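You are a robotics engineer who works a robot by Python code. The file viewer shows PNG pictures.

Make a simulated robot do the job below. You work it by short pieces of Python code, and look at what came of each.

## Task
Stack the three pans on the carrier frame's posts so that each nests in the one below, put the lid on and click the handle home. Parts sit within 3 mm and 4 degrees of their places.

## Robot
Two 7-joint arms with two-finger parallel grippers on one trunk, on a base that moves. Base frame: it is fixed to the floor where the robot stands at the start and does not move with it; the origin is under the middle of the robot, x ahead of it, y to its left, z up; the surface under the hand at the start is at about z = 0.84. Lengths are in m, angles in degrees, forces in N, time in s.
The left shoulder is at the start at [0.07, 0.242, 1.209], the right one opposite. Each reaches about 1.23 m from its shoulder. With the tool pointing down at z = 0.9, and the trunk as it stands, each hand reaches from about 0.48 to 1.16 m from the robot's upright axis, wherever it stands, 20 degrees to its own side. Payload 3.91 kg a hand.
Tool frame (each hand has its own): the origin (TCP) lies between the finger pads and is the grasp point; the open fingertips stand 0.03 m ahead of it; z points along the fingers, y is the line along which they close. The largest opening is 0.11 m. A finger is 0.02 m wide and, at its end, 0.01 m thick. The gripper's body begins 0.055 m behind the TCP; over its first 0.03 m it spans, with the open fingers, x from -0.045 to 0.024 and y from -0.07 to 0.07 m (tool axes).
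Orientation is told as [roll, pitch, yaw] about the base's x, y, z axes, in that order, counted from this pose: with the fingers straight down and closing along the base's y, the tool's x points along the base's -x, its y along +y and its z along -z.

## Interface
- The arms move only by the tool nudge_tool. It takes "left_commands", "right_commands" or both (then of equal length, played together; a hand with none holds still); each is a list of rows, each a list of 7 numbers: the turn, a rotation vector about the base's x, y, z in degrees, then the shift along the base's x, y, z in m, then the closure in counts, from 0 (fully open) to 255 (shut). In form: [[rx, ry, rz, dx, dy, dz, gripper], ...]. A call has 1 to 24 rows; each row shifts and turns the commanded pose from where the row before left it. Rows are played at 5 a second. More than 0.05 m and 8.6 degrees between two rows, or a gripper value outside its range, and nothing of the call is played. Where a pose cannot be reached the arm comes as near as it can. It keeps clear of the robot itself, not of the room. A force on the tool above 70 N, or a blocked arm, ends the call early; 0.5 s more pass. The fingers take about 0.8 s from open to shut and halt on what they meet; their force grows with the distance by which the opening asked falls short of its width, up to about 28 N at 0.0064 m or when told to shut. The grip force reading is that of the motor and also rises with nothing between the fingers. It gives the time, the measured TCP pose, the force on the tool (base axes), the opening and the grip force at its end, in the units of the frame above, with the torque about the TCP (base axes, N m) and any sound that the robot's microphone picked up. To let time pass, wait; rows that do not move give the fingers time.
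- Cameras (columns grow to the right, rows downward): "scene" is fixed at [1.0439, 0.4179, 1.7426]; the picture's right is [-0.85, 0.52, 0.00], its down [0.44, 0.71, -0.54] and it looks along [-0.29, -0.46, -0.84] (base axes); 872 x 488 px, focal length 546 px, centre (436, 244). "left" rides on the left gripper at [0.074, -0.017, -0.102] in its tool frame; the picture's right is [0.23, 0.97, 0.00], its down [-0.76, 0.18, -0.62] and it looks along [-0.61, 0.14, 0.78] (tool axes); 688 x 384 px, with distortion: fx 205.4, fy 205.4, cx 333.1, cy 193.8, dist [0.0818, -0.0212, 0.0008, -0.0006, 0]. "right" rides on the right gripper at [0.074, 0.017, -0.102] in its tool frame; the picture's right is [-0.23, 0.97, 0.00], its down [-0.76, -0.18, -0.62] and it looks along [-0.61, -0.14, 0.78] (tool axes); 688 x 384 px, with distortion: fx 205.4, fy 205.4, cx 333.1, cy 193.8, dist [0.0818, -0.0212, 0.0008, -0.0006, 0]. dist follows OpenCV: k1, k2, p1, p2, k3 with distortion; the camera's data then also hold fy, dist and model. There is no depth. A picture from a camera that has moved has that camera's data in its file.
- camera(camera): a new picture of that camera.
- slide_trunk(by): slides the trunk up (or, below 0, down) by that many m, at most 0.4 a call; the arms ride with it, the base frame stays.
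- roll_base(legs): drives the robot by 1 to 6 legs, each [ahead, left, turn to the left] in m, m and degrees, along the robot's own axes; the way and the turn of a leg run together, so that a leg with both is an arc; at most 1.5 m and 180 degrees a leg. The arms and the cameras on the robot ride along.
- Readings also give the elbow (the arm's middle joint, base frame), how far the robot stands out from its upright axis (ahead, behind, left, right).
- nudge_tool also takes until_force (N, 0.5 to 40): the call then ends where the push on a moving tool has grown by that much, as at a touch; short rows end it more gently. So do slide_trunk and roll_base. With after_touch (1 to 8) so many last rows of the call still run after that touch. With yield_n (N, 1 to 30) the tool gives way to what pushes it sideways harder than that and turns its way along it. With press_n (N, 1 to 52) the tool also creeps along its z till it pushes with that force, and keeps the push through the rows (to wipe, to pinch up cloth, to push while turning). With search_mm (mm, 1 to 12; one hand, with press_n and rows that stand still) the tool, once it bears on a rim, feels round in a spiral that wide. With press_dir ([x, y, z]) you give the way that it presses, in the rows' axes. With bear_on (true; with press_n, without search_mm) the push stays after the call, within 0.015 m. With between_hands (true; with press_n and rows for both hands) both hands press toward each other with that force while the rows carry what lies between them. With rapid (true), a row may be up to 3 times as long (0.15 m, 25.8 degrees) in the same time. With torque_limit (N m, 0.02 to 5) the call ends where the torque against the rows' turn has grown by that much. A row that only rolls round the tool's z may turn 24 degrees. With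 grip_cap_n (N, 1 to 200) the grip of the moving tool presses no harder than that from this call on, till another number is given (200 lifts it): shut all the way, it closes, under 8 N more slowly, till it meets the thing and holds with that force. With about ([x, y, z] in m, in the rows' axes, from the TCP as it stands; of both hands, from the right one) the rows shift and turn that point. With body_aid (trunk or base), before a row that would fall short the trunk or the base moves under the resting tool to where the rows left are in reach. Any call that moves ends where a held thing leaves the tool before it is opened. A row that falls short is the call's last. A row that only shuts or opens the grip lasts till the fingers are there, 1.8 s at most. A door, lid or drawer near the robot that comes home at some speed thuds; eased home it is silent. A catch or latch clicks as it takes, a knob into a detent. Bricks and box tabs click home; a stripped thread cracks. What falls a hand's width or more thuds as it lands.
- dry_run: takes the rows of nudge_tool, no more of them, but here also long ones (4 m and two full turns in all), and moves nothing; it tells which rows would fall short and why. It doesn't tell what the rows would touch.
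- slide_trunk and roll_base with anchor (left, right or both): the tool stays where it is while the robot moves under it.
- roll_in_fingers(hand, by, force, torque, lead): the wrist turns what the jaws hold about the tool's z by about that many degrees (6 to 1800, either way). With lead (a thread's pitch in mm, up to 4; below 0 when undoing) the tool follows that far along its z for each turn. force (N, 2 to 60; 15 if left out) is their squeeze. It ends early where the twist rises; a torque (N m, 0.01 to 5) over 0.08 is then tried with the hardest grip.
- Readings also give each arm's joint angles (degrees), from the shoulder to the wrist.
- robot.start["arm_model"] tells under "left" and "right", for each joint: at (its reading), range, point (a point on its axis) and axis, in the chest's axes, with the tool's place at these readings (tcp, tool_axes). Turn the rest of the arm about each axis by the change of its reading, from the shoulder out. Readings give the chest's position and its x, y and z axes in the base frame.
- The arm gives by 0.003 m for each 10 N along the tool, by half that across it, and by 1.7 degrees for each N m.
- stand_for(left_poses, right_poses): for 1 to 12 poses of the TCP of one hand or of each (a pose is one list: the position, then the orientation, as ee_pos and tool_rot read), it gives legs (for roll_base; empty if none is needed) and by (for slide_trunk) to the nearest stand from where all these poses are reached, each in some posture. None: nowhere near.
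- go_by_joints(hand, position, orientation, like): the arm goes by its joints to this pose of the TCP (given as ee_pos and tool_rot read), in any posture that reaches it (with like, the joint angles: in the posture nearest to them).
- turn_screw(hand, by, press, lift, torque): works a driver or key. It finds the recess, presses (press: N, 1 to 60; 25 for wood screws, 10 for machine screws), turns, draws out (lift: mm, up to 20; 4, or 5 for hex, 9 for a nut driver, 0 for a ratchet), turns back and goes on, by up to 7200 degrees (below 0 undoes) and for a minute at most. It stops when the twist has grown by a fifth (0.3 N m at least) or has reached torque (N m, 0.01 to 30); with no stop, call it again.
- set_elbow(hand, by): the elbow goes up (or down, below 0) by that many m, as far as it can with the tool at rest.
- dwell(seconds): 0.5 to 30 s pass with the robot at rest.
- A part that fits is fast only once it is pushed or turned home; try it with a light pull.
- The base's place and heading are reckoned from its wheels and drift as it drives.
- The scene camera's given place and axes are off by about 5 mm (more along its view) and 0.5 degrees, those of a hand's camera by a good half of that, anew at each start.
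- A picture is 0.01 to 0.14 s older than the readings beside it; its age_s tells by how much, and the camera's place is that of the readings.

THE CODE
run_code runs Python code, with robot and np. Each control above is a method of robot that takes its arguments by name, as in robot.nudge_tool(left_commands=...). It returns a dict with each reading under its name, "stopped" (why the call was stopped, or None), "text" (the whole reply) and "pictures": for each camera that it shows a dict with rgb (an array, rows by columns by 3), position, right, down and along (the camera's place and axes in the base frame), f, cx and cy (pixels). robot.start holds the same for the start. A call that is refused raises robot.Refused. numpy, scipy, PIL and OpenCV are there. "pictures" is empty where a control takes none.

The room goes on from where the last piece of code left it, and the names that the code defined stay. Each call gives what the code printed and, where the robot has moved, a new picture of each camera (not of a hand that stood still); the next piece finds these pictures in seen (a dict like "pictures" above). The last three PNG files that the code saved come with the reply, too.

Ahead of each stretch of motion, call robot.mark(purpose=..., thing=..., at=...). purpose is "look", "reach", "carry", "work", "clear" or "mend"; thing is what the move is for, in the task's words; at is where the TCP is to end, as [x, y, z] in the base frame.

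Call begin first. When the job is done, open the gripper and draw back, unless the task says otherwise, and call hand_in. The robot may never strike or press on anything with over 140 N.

Request:
begin()

```text
The code runs in /workdir/runs/start0.
clock: 0.0
left_ee_pos: [0.6088, 0.1997, 1.14]
left_tool_rot: [0.1, 0.1, 0.0]
left_ft_force: [0.1, -0.1, 0.0]
left_torque: [-0.02, -0.01, -0.02]
left_opening: 0.1101
left_finger_force: 0.1
left_joint angles: [84.3, 52.0, -67.4, 125.4, -82.7, 106.6, -106.2]
left_elbow: [0.432, 0.647, 1.1868]
right_ee_pos: [0.7779, -0.3211, 1.126]
right_tool_rot: [0.0, 0.0, 0.0]
right_ft_force: [0.3, 0.8, 0.3]
right_torque: [0.0, -0.02, -0.01]
right_opening: 0.1099
right_finger_force: 0.1
right_joint angles: [72.1, 49.2, -52.6, 102.6, -97.4, 115.0, -132.2]
right_elbow: [0.4363, -0.6328, 1.115]
trunk travel left (down, up): [-0.654, 0.286]
robot x, y, heading: [-0.001, -0.0002, 0.0]
stands out: [0.844, 0.27, 0.737, 0.732]
chest position: [0.0114, 0.0008, 1.2085]
chest axes: [[1.0, 0.0, -0.0094], [0.0, 1.0, 0.0003], [0.0094, -0.0003, 1.0]]
at 0 s; pictures: scene, right, left
```

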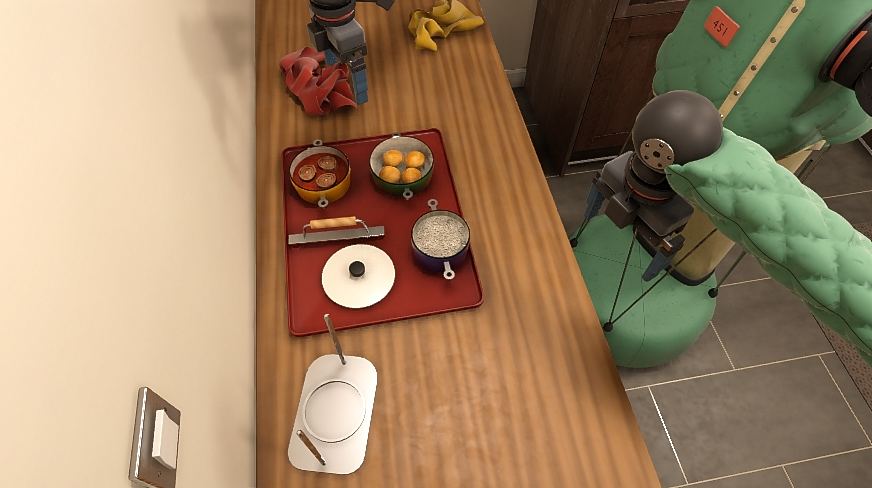

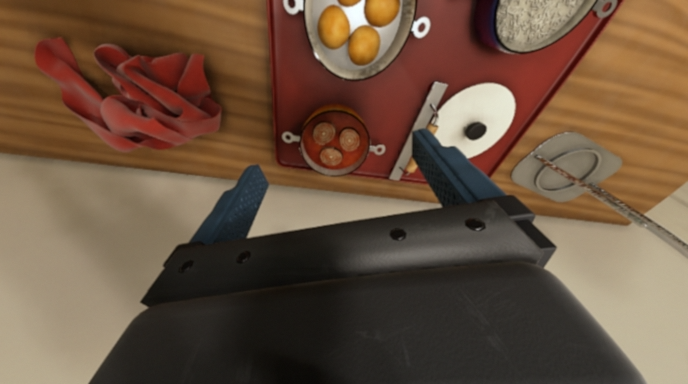

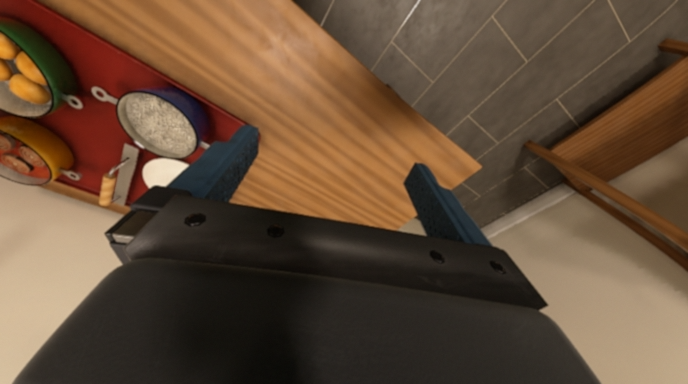

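```python
import numpy as np, cv2
from PIL import Image
print(robot.start.keys())
P=robot.start['pictures']
for k,v in P.items():
    print(k,{a:(b if a!='rgb' else b.shape) for a,b in v.items()})
def crop(img,x0,y0,x1,y1,s,name):
    c=img[y0:y1,x0:x1]
    c=cv2.resize(c,None,fx=s,fy=s,interpolation=cv2.INTER_CUBIC)
    Image.fromarray(c).save(name)
crop(P['scene']['rgb'],270,120,500,340,5,'a.png')
crop(P['scene']['rgb'],270,300,400,488,6,'b.png')
crop(P['right']['rgb'],260,0,688,260,3,'c.png')
print(robot.start['arm_model'])
```

```text
dict_keys(['stopped', 'text', 'clock', 'left_ee_pos', 'left_tool_rot', 'left_ft_force', 'left_torque', 'left_opening', 'left_finger_force', 'left_joint angles', 'left_elbow', 'right_ee_pos', 'right_tool_rot', 'right_ft_force', 'right_torque', 'right_opening', 'right_finger_force', 'right_joint angles', 'right_elbow', 'trunk travel left (down, up)', 'robot x, y, heading', 'stands out', 'chest position', 'chest axes', 'pictures', 'arm_model'])
scene {'position': array([1.0439, 0.4179, 1.7426]), 'right': array([-0.8511,  0.5249,  0.    ]), 'down': array([ 0.4406,  0.7144, -0.5435]), 'along': array([-0.2853, -0.4626, -0.8394]), 'f': 546.1, 'cx': 436.0, 'cy': 244.0, 'age_s': 0.087, 'rgb': (488, 872, 3)}
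right {'position': array([ 0.7043, -0.3027,  1.2284]), 'right': array([ 2.269e-01,  9.739e-01, -8.000e-04]), 'down': array([ 0.7616, -0.1769,  0.6235]), 'along': array([ 0.6071, -0.1421, -0.7818]), 'f': 205.4, 'cx': 333.1, 'cy': 193.8, 'fy': 205.4, 'dist': array([ 0.0818, -0.0212,  0.0008, -0.0006,  0.    ]), 'model': 'radial', 'age_s': 0.017, 'rgb': (384, 688, 3)}
left {'position': array([0.537 , 0.1827, 1.2414]), 'right': array([-0.229 ,  0.9735,  0.0023]), 'down': array([0.7626, 0.1778, 0.6219]), 'along': array([ 0.605 ,  0.1441, -0.7831]), 'f': 205.4, 'cx': 333.1, 'cy': 193.8, 'fy': 205.4, 'dist': array([ 0.0818, -0.0212,  0.0008, -0.0006,  0.    ]), 'model': 'radial', 'age_s': 0.039, 'rgb': (384, 688, 3)}
{'left': {'at': [84.32, 51.98, -67.42, 125.43, -82.68, 106.62, -106.19], 'range': [[-66.0, 170.0], [-23.0, 147.0], [-147.0, 147.0], [2.0, 144.0], [-164.0, 164.0], [-115.0, 115.0], [-172.0, 172.0]], 'point': [[0.0586, 0.1563, 0.0013], [0.0586, 0.2429, 0.0012], [0.1582, 0.3707, -0.0078], [0.4186, 0.6478, -0.017], [0.4954, 0.5124, 0.0346], [0.5846, 0.2001, 0.1333], [0.5856, 0.2001, 0.0783]], 'axis': [[0.0, -1.0, 0.0003], [0.0897, 0.0003, 0.996], [-0.6135, -0.7877, 0.0555], [0.2184, -0.2368, -0.9467], [-0.2628, 0.92, -0.2907], [0.96, 0.2796, 0.017], [-0.0178, 0.0001, 0.9998]], 'slides': [False, False, False, False, False, False, False], 'tcp': [0.588, 0.2001, -0.0567], 'tool_axes': [[-0.9998, -0.0008, -0.0178], [-0.0008, 1.0, -0.0001], [0.0178, -0.0001, -0.9998]]}, 'right': {'at': [72.09, 49.19, -52.6, 102.59, -97.45, 115.0, -132.21], 'range': [[-66.0, 170.0], [-23.0, 147.0], [-147.0, 147.0], [2.0, 144.0], [-164.0, 164.0], [-115.0, 115.0], [-172.0, 172.0]], 'point': [[0.0586, -0.1555, 0.0014], [0.0586, -0.2421, 0.0014], [0.1598, -0.3649, -0.0302], [0.4239, -0.6322, -0.0892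], [0.5487, -0.5481, -0.0239], [0.7527, -0.3201, 0.1231], [0.7537, -0.3201, 0.0681]], 'axis': [[0.0, -1.0, 0.0003], [-0.2986, -0.0003, -0.9544], [0.6237, -0.757, -0.1949], [-0.2015, -0.3966, 0.8956], [0.6011, 0.6718, 0.4328], [-0.7407, 0.6717, -0.0139], [0.0179, -0.0009, -0.9998]], 'slides': [False, False, False, False, False, False, False], 'tcp': [0.7561, -0.3203, -0.0669], 'tool_axes': [[-0.9998, -0.0002, -0.0179], [-0.0002, 1.0, -0.0009], [0.0179, -0.0009, -0.9998]]}}
at 0 s; pictures: a.png, b.png, c.png
```

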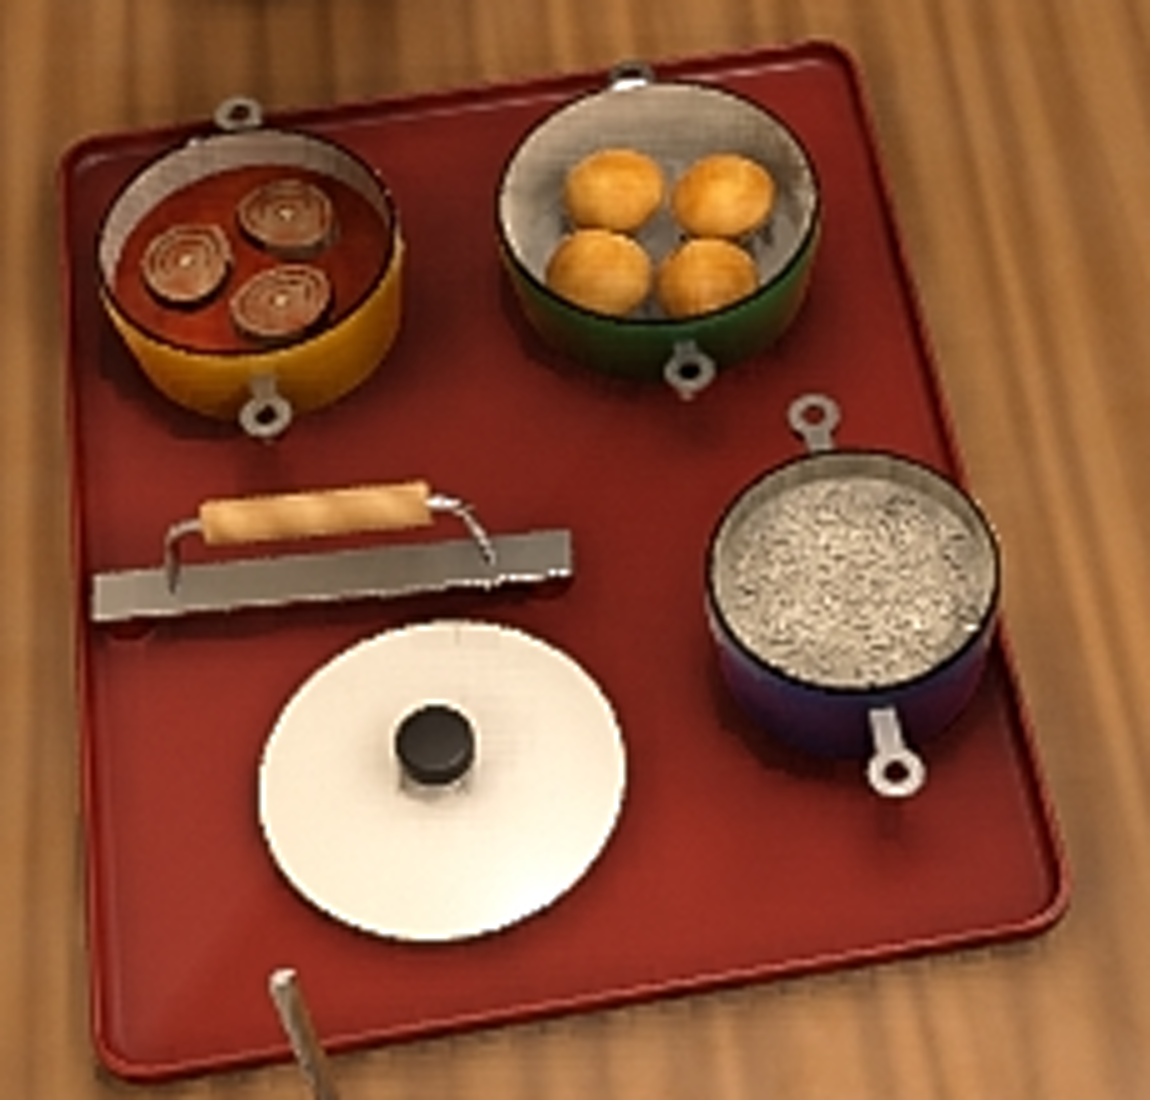

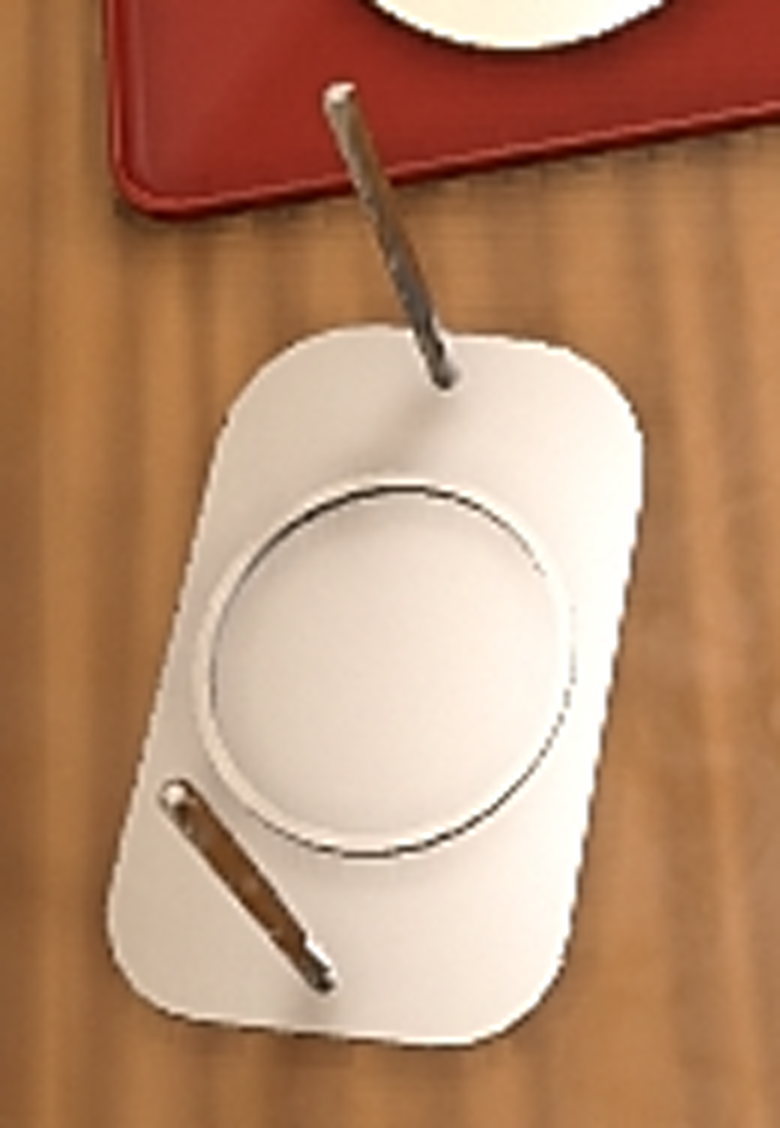

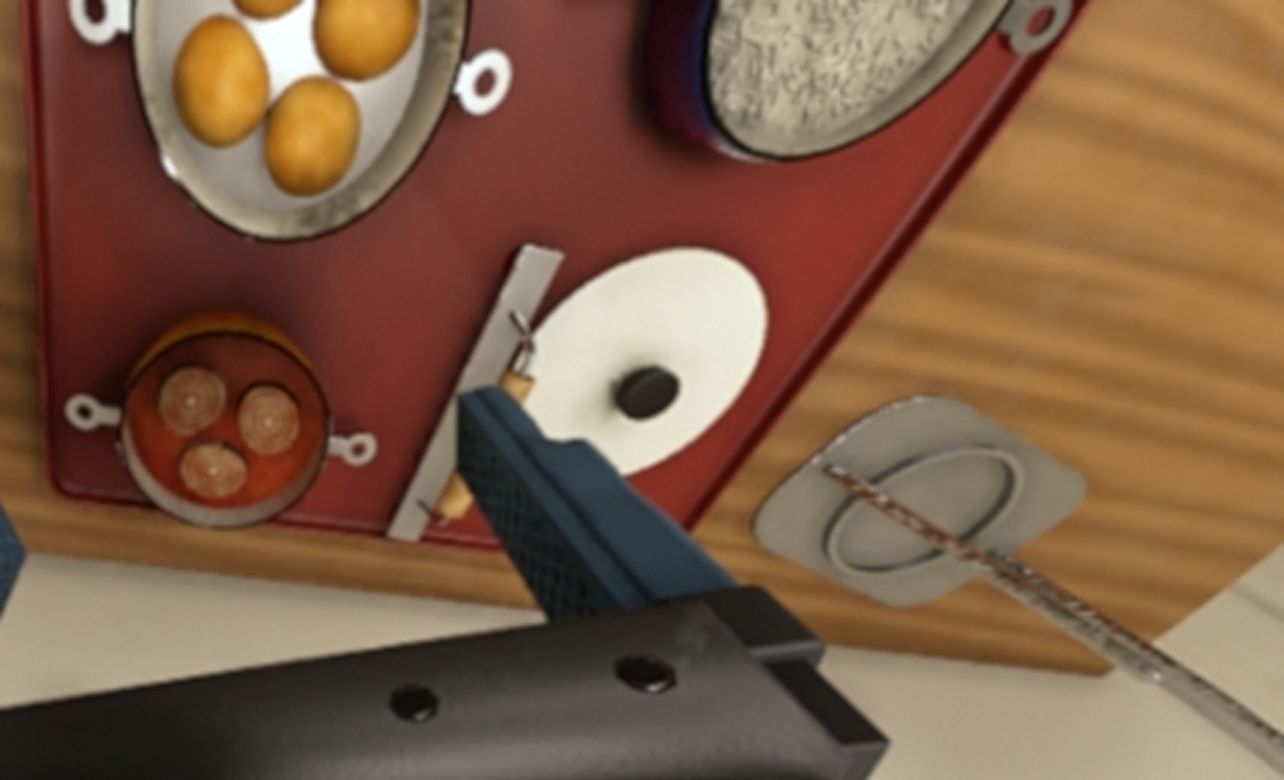

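```python
def getpic(name,n=6):
    ims=[];
    for i in range(n):
        r=robot.camera(camera=name); p=r['pictures'][name]; ims.append(p['rgb'].astype(np.float32))
    p=dict(p); p['rgb']=np.clip(np.mean(ims,0),0,255).astype(np.uint8); p['f32']=np.mean(ims,0); p['sd']=np.std(ims,0).mean()
    return p
def Rm(c):
    R=np.array([c['right'],c['down'],c['along']],float)
    u,s,vt=np.linalg.svd(R); return u@vt
def Km(c): return np.array([[c['f'],0,c['cx']],[0,c.get('fy',c['f']),c['cy']],[0,0,1.]])
def proj(c,X):
    X=np.atleast_2d(np.array(X,float)); R=Rm(c)
    Y=(X-c['position'])@R.T
    d=np.array(c.get('dist',np.zeros(5)),float)
    uv,_=cv2.projectPoints(Y,np.zeros(3),np.zeros(3),Km(c),d)
    return uv.reshape(-1,2)
def ray(c,uv):
    uv=np.atleast_2d(np.array(uv,float))
    d=np.array(c.get('dist',np.zeros(5)),float)
    n=cv2.undistortPointsIter(uv.reshape(-1,1,2),Km(c),d,None,None,(3,100,1e-9)).reshape(-1,2)
    v=np.c_[n,np.ones(len(n))]@Rm(c)
    return v/np.linalg.norm(v,axis=1)[:,None]
def onz(c,uv,z):
    v=ray(c,uv); t=(z-c['position'][2])/v[:,2]
    return c['position']+v*t[:,None]
def tri(obs):
    A=np.zeros((3,3));b=np.zeros(3)
    for c,uv in obs:
        v=ray(c,uv)[0];M=np.eye(3)-np.outer(v,v);A+=M;b+=M@c['position']
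    X=np.linalg.solve(A,b)
    return X,[np.round(proj(c,X)[0]-np.array(uv),2) for c,uv in obs]
def crop(img,x0,y0,x1,y1,s,name,pts=None,grid=0,curves=None):
    c=img[y0:y1,x0:x1]
    c=cv2.resize(c,None,fx=s,fy=s,interpolation=cv2.INTER_CUBIC).copy()
    T=lambda p:(int(round((p[0]-x0+.5)*s-.5)),int(round((p[1]-y0+.5)*s-.5)))
    if grid:
        for x in range((x0//grid+1)*grid,x1,grid):
            a=T((x,y0)); cv2.line(c,(a[0],0),(a[0],10),(0,255,255),1); cv2.putText(c,str(x),(a[0]-12,22),0,.4,(0,255,255),1)
            for y in range((y0//grid+1)*grid,y1,grid): cv2.circle(c,T((x,y)),1,(0,255,255),-1)
        for y in range((y0//grid+1)*grid,y1,grid):
            a=T((x0,y)); cv2.line(c,(0,a[1]),(10,a[1]),(0,255,255),1); cv2.putText(c,str(y),(12,a[1]+4),0,.4,(0,255,255),1)
    if pts is not None:
        for p in pts:
            if np.all(np.abs(p)<1e4): cv2.circle(c,T(p),1,(0,255,0),-1)
    Image.fromarray(c).save(name)
S0=getpic('scene');R0=getpic('right');L0=getpic('left')
print(S0['sd'],R0['sd'],L0['sd'])
crop(S0['rgb'],280,125,480,290,6,'a.png',grid=10)
crop(R0['rgb'],270,0,520,200,5,'b.png',grid=10)
crop(L0['rgb'],0,0,260,230,5,'c.png',grid=10)
print(robot.camera(camera='scene')['text'])
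```

```text
0.69049156 4.7208886 2.516032
taken
at 0 s; pictures: a.png, b.png, c.png
```

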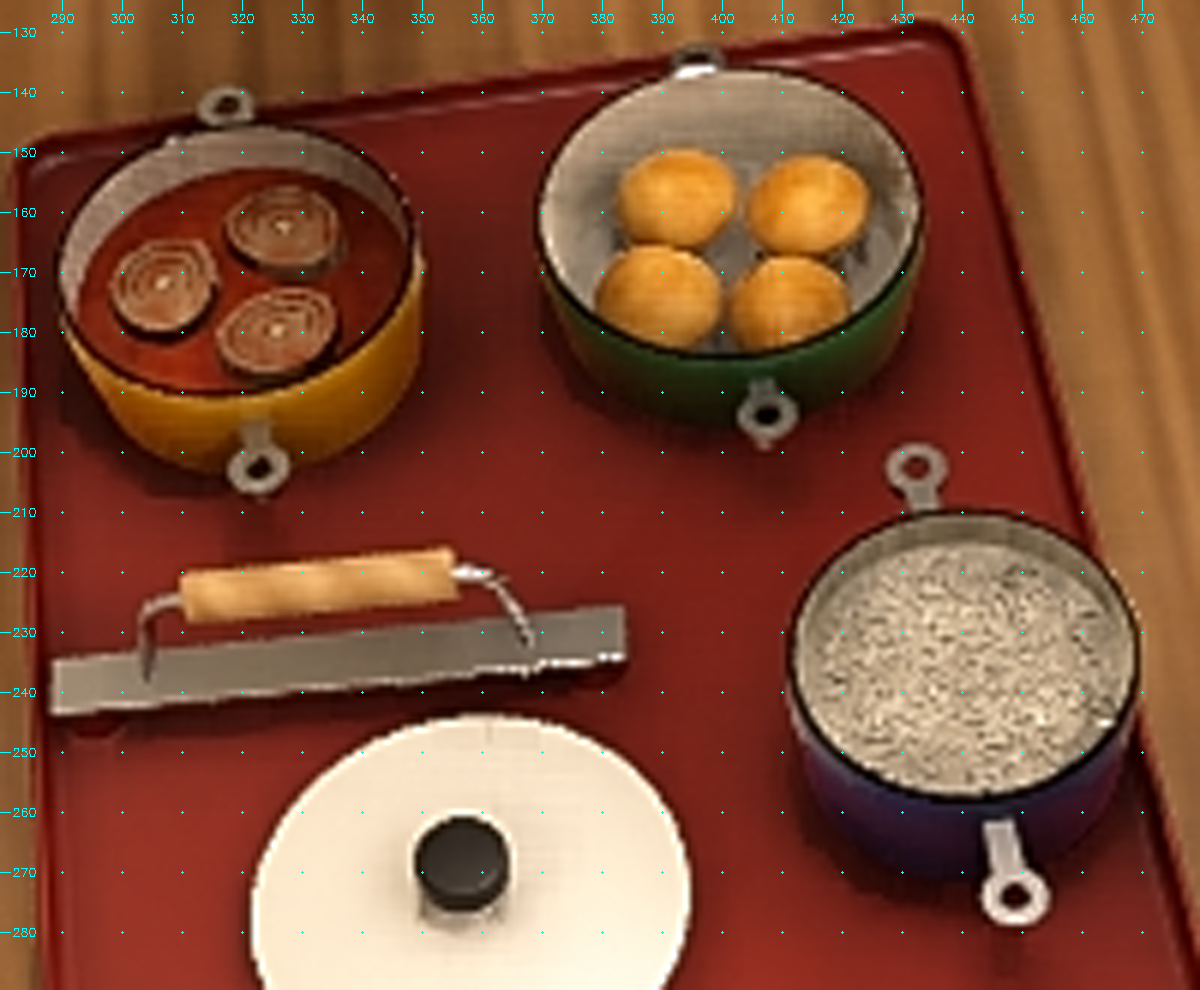

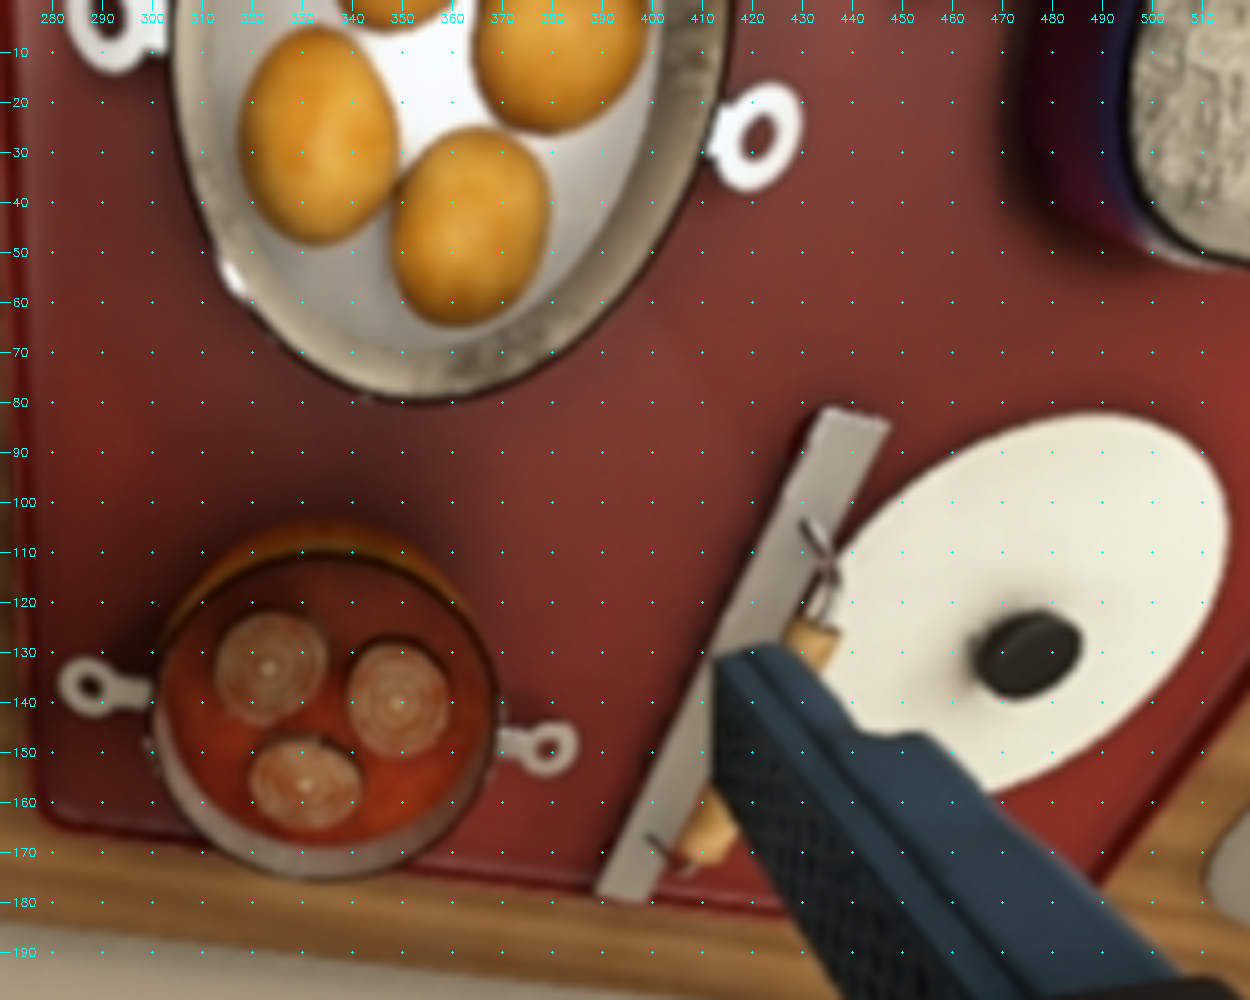

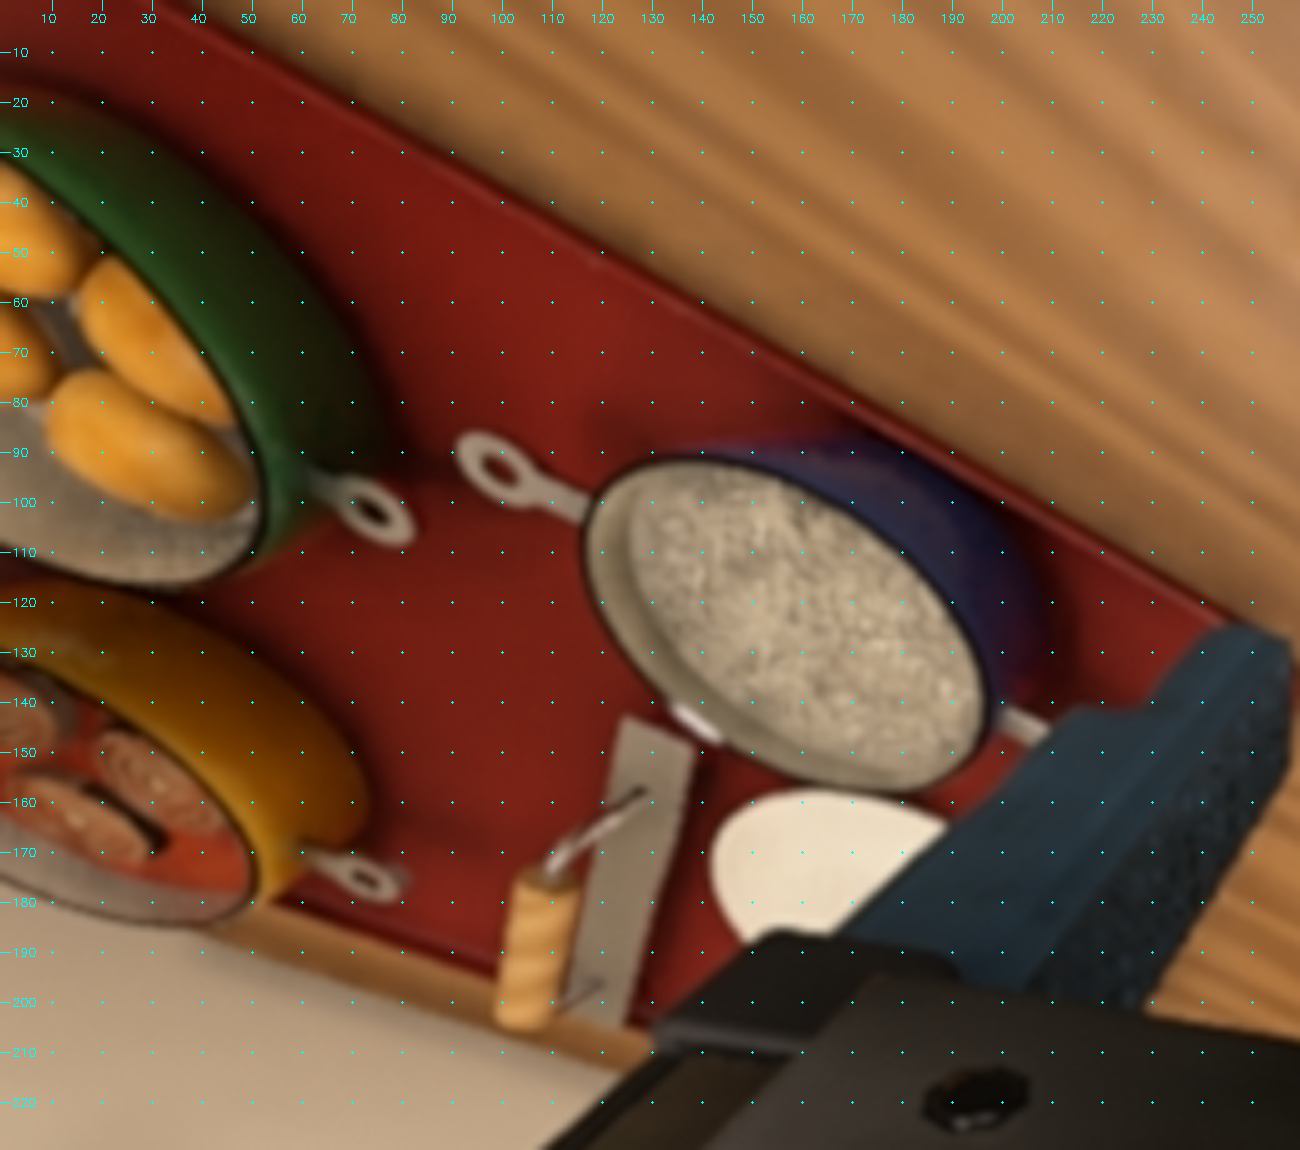

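```python
np.set_printoptions(precision=4,suppress=True,linewidth=160)
pts={
'Yl_far':[(S0,(317.5,142.2)),(R0,(287.5,136.8))],
'Yl_near':[(S0,(322.8,202.4)),(R0,(379.3,149.2)),(L0,(72.8,175.3))],
'G_near':[(S0,(407.5,193.5)),(R0,(421.5,26.8)),(L0,(74.3,101.6))],
'G_far':[(S0,(396,135)),(R0,(290.8,3.5))],
'B_far':[(S0,(432.4,202.5)),(L0,(99,93.5))],
'B_near':[(S0,(448.8,273.8)),(R0,(605.5,5.5))],
'knob':[(S0,(356.6,268.1)),(R0,(476.5,131.5))],
'bar_c1':[(S0,(383.5,225.5)),(R0,(434.2,81)),(L0,(124.3,142.8))],
'bar_c2':[(S0,(384,234.5)),(R0,(447.5,84.5)),(L0,(139,149))],
'bar_c3':[(S0,(288,234.8)),(R0,(388,178.3))],
'bar_c4':[(S0,(288.2,243.8)),(R0,(398.6,179.8))],
'post1_b':[(S0,(343.8,363.3)),(R0,(536.5,156))],
}
for k,o in pts.items():
    print(k,*tri(o))
crop(R0['rgb'],500,110,688,270,6,'b.png',grid=10)
crop(S0['rgb'],280,300,390,480,7,'a.png',grid=10)
crop(R0['rgb'],470,0,640,80,7,'c.png',grid=10)
```

```text
Yl_far [ 0.8308 -0.4144  0.8786] [array([-0.65, -0.31]), array([ 0.36, -0.77])]
Yl_near [ 0.8902 -0.2596  0.8784] [array([-0.22,  0.2 ]), array([-0.29, -1.19]), array([-0.2 ,  0.93])]
G_near [ 0.7336 -0.1931  0.8742] [array([0.38, 0.24]), array([-0.78, -1.06]), array([0.29, 1.29])]
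G_far [ 0.6743 -0.3496  0.8715] [array([-0.44,  0.05]), array([ 0.05, -1.09])]
B_far [ 0.7056 -0.1444  0.8808] [array([-0.03, -0.16]), array([0.32, 0.06])]
B_near [0.7662 0.0126 0.8861] [array([ 0.29, -0.07]), array([-0.43,  0.57])]
knob [ 0.9014 -0.0938  0.8727] [array([-0.44, -0.04]), array([ 0.31, -0.46])]
bar_c1 [ 0.8074 -0.1635  0.8536] [array([0.08, 0.15]), array([-0.37, -0.89]), array([0.09, 0.8 ])]
bar_c2 [ 0.8169 -0.1433  0.8533] [array([0.27, 0.52]), array([-0.66, -1.42]), array([-0.32,  1.3 ])]
bar_c3 [ 0.9784 -0.2433  0.8544] [array([-0.65, -0.24]), array([ 0.3 , -0.54])]
bar_c4 [ 0.9864 -0.2218  0.8564] [array([-0.51, -0.18]), array([ 0.24, -0.42])]
post1_b [1.0017 0.0459 0.8415] [array([-0.33, -0.02]), array([ 0.23, -0.26])]
at 0 s; pictures: b.png, a.png, c.png
```

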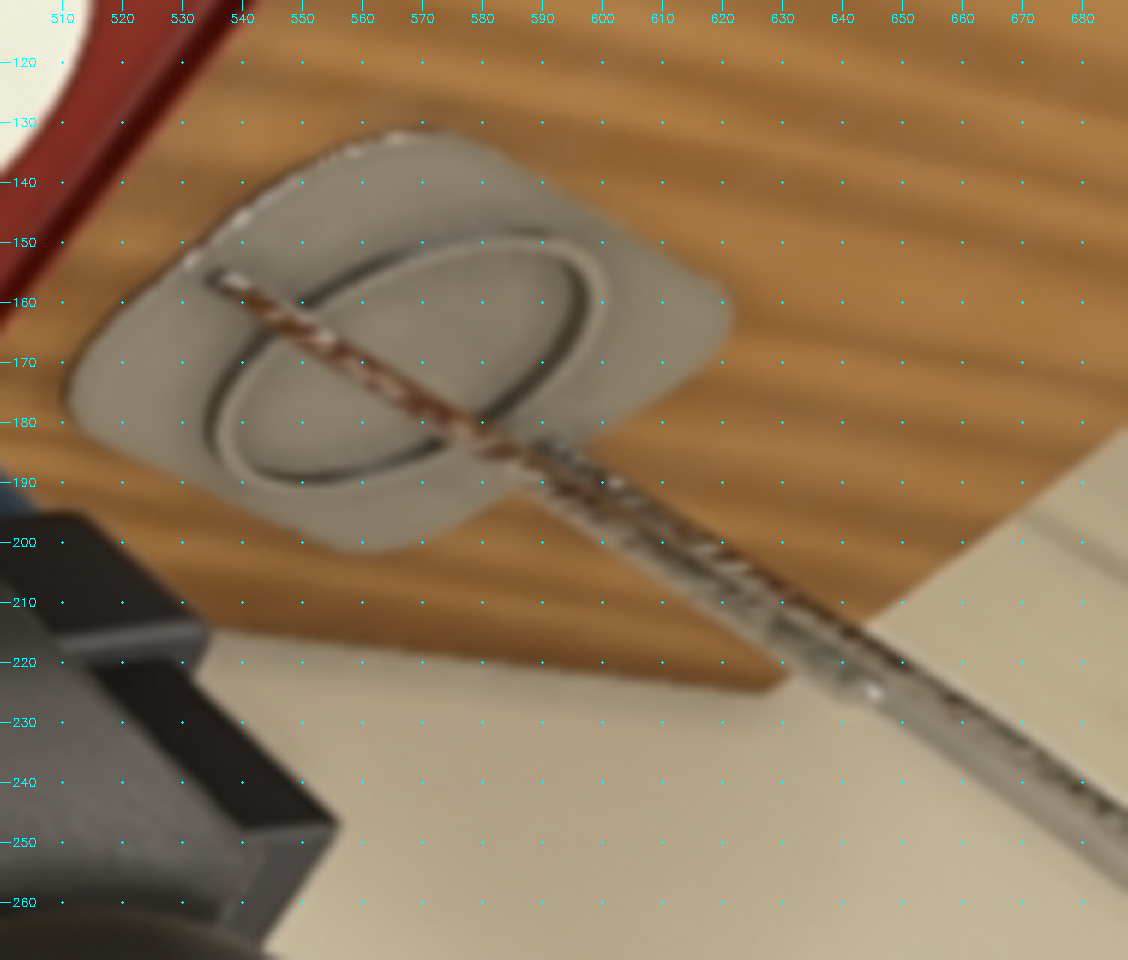

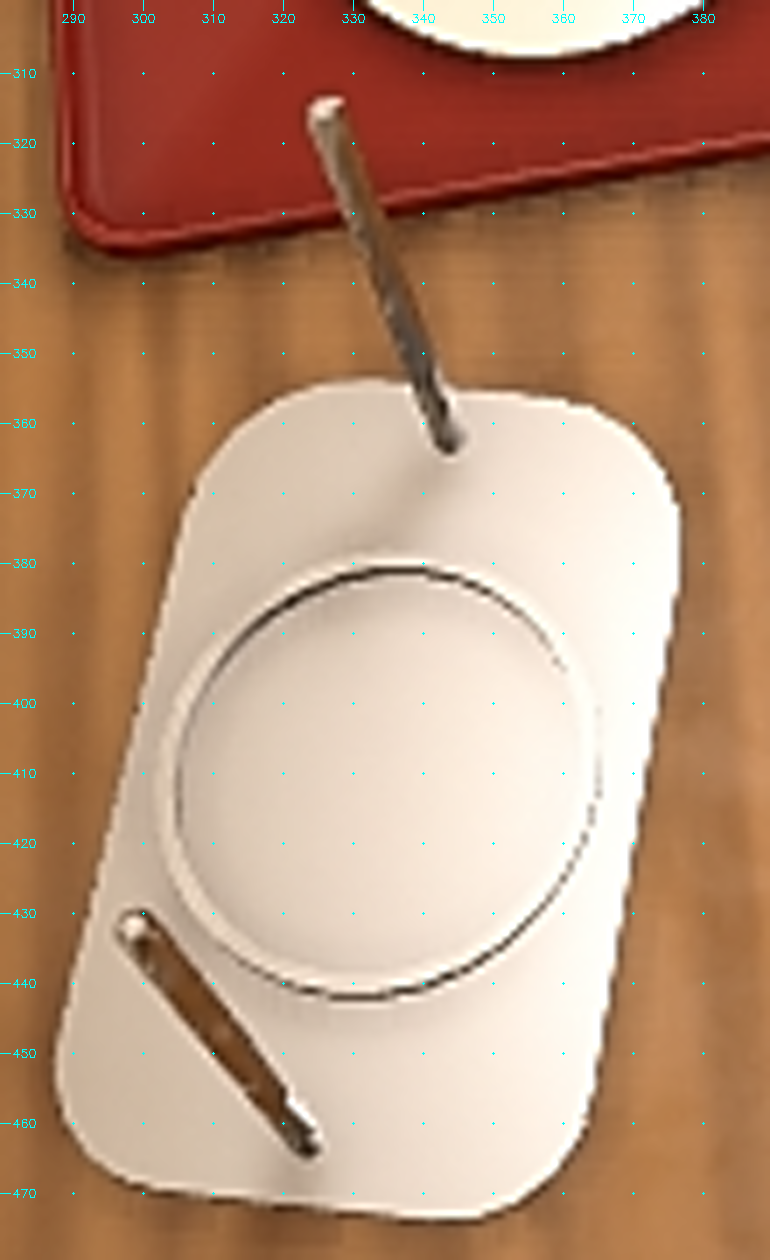

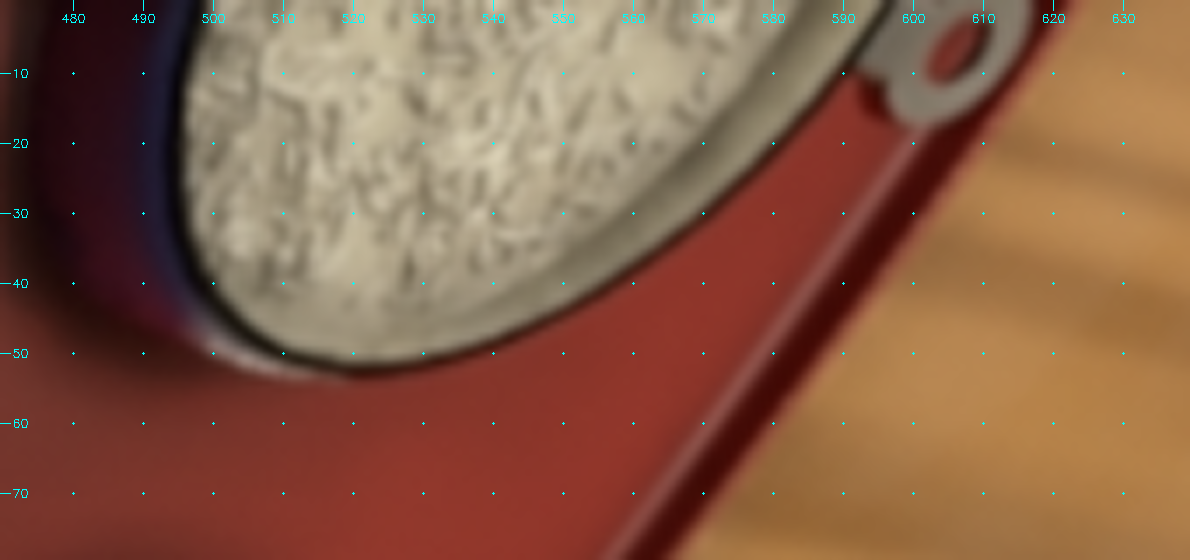

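```python
from scipy.optimize import least_squares
from scipy.ndimage import map_coordinates, gaussian_filter
def circ(c,r,n=72):
    a=np.linspace(0,2*np.pi,n,endpoint=False)
    return np.c_[c[0]+r*np.cos(a),c[1]+r*np.sin(a),np.full(n,c[2])]
def gray(p): return p['f32'].mean(2)
def ridge(cam,X,w=3,mode='dark',img=None):
    uv=proj(cam,X); t=np.roll(uv,-1,0)-np.roll(uv,1,0); t/=np.linalg.norm(t,axis=1)[:,None]; nn=np.c_[t[:,1],-t[:,0]]
    if np.mean(np.sum((uv-uv.mean(0))*nn,1))<0: nn=-nn
    g=gray(cam) if img is None else img; H,W=g.shape; s=np.arange(-w,w+.01,.1); out=[]
    for p,n in zip(uv,nn):
        q=p+s[:,None]*n
        if q[:,0].min()<1 or q[:,1].min()<1 or q[:,0].max()>W-2 or q[:,1].max()>H-2: continue
        v=map_coordinates(g,[q[:,1],q[:,0]],order=3,prefilter=False)
        if mode=='dark': v=v-np.linspace(v[0],v[-1],len(v))*0.5; i=np.argmin(v)
        elif mode=='fall': i=np.argmin(np.gradient(v))
        elif mode=='rise': i=np.argmax(np.gradient(v))
        else: i=np.argmax(np.abs(np.gradient(v)))
        if 1<i<len(s)-2: out.append(q[i])
    return np.array(out).reshape(-1,2)
def cres(cam,e,c,r):
    if len(e)==0: return np.zeros(0)
    X=onz(cam,e,c[2]); d=X[:,:2]-c[:2]; a=np.arctan2(d[:,1],d[:,0])
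    P0=proj(cam,np.c_[c[0]+r*np.cos(a),c[1]+r*np.sin(a),np.full(len(a),c[2])])
    P1=proj(cam,np.c_[c[0]+r*np.cos(a+.001),c[1]+r*np.sin(a+.001),np.full(len(a),c[2])])
    t=P1-P0;t/=np.linalg.norm(t,axis=1)[:,None]
    return (e-P0)[:,0]*t[:,1]-(e-P0)[:,1]*t[:,0]
def fitcirc(cams,p0,mode='dark',ws=(4,2.5,2),fix={}):
    p=np.array(p0,float)
    for w in ws:
        E=[ridge(c,circ(p[:3],p[3]),w,mode) for c in cams]
        f=lambda p:np.r_[np.concatenate([cres(c,e,p[:3],p[3]) for c,e in zip(cams,E)]),[1e5*(p[k]-v) for k,v in fix.items()]]
        s=least_squares(f,p,loss='soft_l1',f_scale=.4,x_scale=.001); p=s.x
    return p,np.median(np.abs(s.fun)),E
rims={}
for k,p0 in dict(Y=[.8605,-.337,.895,.056],G=[.704,-.271,.89,.061],B=[.736,-.066,.899,.051]).items():
    p,e,E=fitcirc([S0,R0,L0],p0); rims[k]=(p,E); print(k,p,e)
p,e,E=fitcirc([S0,R0],[.9014,-.0938,.848,.067],'fall'); print('lid',p,e); rims['lid']=(p,E)
crop(S0['rgb'],280,125,480,315,6,'a.png',pts=np.vstack([proj(S0,circ(v[0][:3],v[0][3])) for v in rims.values()]))
crop(R0['rgb'],270,0,620,200,4,'b.png',pts=np.vstack([proj(R0,circ(v[0][:3],v[0][3])) for v in rims.values()]))
b1=onz(S0,(343.6,362.6),.842)[0]; b2=onz(S0,(323,463),.842)[0]
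print(b1,b2,np.linalg.norm(b1-b2),np.degrees(np.arctan2(*(b2-b1)[1::-1])))
for z in np.arange(1.0,1.08,.01): print(round(z,3),proj(S0,[[*b1[:2],z],[*b2[:2],z]]).ravel(),proj(R0,[[*b1[:2],z]]).ravel())
print('wall/table',onz(S0,[(256,10),(256,480),(482,10),(655,480)],.838))
print('tray',onz(S0,[(284,150),(440,128),(484,305),(290,336)],.848))
```

```text
Y [ 0.8612 -0.3382  0.8904  0.0603] 0.5220670396656489
G [ 0.7046 -0.2713  0.8868  0.0674] 0.3111577498604893
B [ 0.7372 -0.0638  0.8982  0.0548] 0.3127173304721671
lid [ 0.901  -0.0943  0.8479  0.0689] 0.1896220014876744
[1.001  0.0452 0.842 ] [1.1014 0.1754 0.842 ] 0.164443798006525 52.371622592541634
1.0 [328.4336 324.0269 302.1595 438.1752] [623.3934 209.8253]
1.01 [327.3044 321.155  300.5788 436.2922] [631.0762 214.8343]
1.02 [326.1512 318.2222 298.9603 434.3643] [639.0611 220.1069]
1.03 [324.9733 315.2265 297.3026 432.3897] [647.3383 225.6562]
1.04 [323.7699 312.1659 295.6044 430.3667] [655.8875 231.4935]
1.05 [322.5402 309.0381 293.864  428.2936] [664.6735 237.6272]
1.06 [321.2831 305.8411 292.0799 426.1685] [673.6401 244.0602]
1.07 [319.9979 302.5724 290.2505 423.9893] [682.7018 250.7875]
1.08 [318.6836 299.2297 288.374  421.754 ] [691.7319 257.7915]
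wall/table [[ 0.7552 -0.9868  0.838 ]
 [ 1.2002  0.1426  0.838 ]
 [ 0.2298 -0.6627  0.838 ]
 [ 0.6766  0.4656  0.838 ]]
tray [[ 0.8949 -0.4597  0.848 ]
 [ 0.568  -0.3365  0.848 ]
 [ 0.7349  0.0833  0.848 ]
 [ 1.0597 -0.0458  0.848 ]]
at 0 s; pictures: a.png, b.png
```

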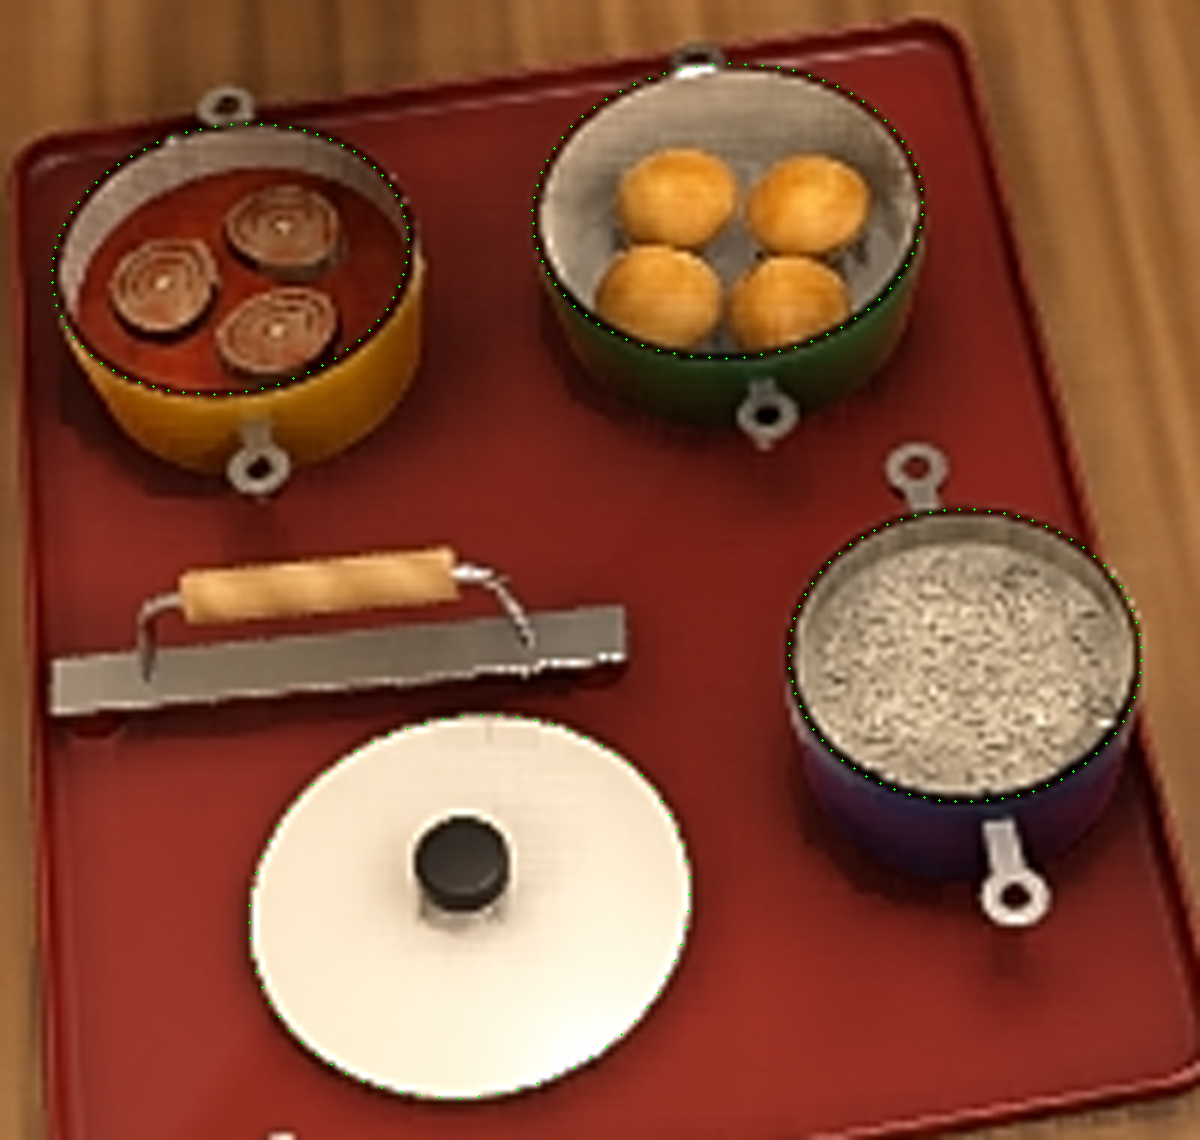

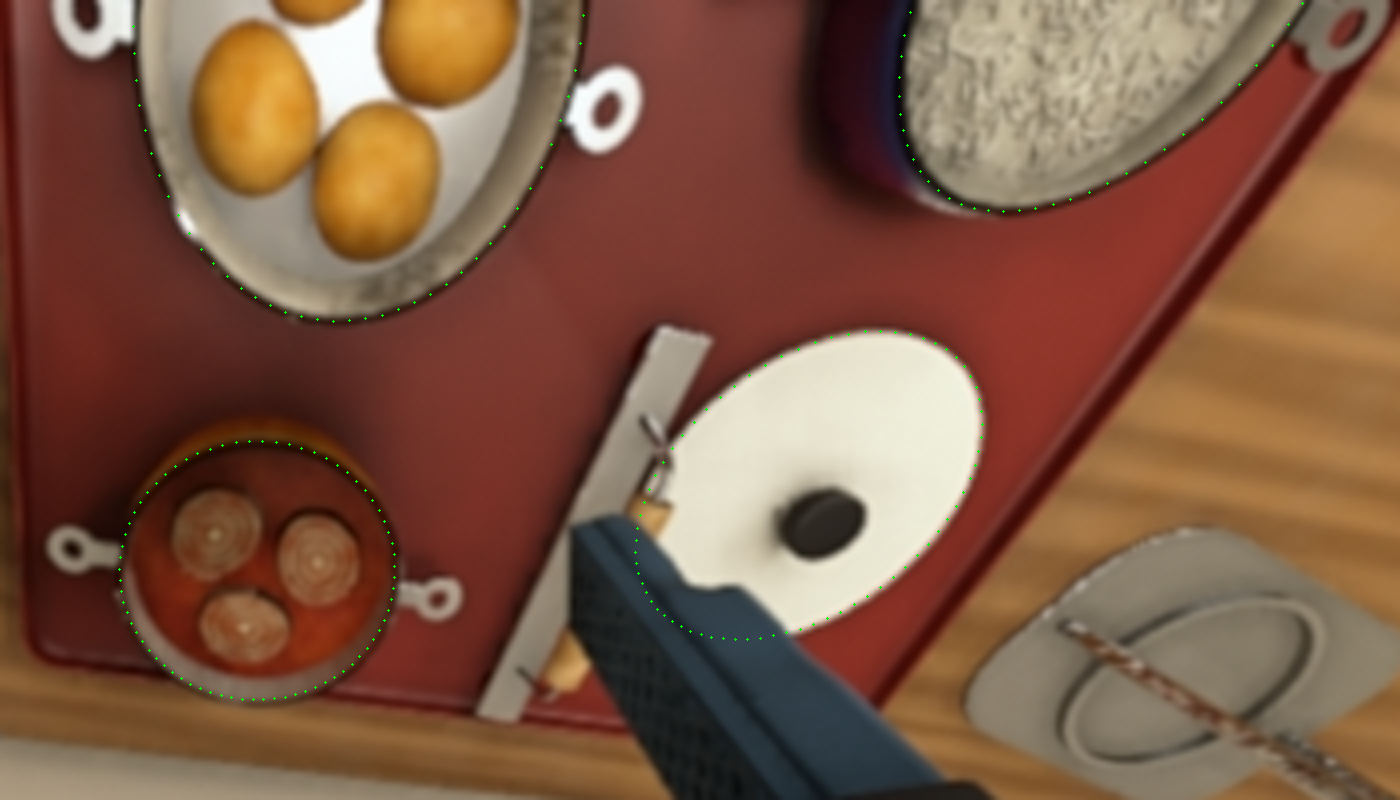

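```python
p,e,E=fitcirc([S0],[1.051,.110,.845,.05],'dark',fix={2:.845}); print('ring',p,e)
# food levels
for k,c in (('B',L0),('Y',R0)):
    p=rims[k][0]
    P_=np.vstack([proj(S0,circ(p[:3]-[0,0,d],p[3]-.001,40)) for d in (.01,.02,.03)])
    u=proj(S0,p[:3])[0].astype(int)
    crop(S0['rgb'],u[0]-45,u[1]-40,u[0]+45,u[1]+50,8,k+'s.png',pts=P_)
a=np.hstack([np.array(Image.open(k+'s.png')) for k in 'BY']); Image.fromarray(a).save('a.png')
crop(S0['rgb'],560,80,760,300,5,'b.png')
crop(S0['rgb'],280,0,420,120,7,'c.png')
# switch on wall
n=np.array([.930,-.366,0]); p0=np.array([1.2002,.1426,.838])
for uv in [(141,388),(180,410),(130,482),(165,440)]:
    v=ray(S0,uv)[0]; t=(p0-S0['position'])@n/(v@n); print(S0['position']+t*v)
```

```text
ring [1.0509 0.1124 0.845  0.0493] 0.2995777732190992
[1.1947 0.1286 1.2328]
[1.1925 0.123  1.1398]
[1.2256 0.207  1.233 ]
[1.207  0.16   1.1709]
at 0 s; pictures: a.png, b.png, c.png
```

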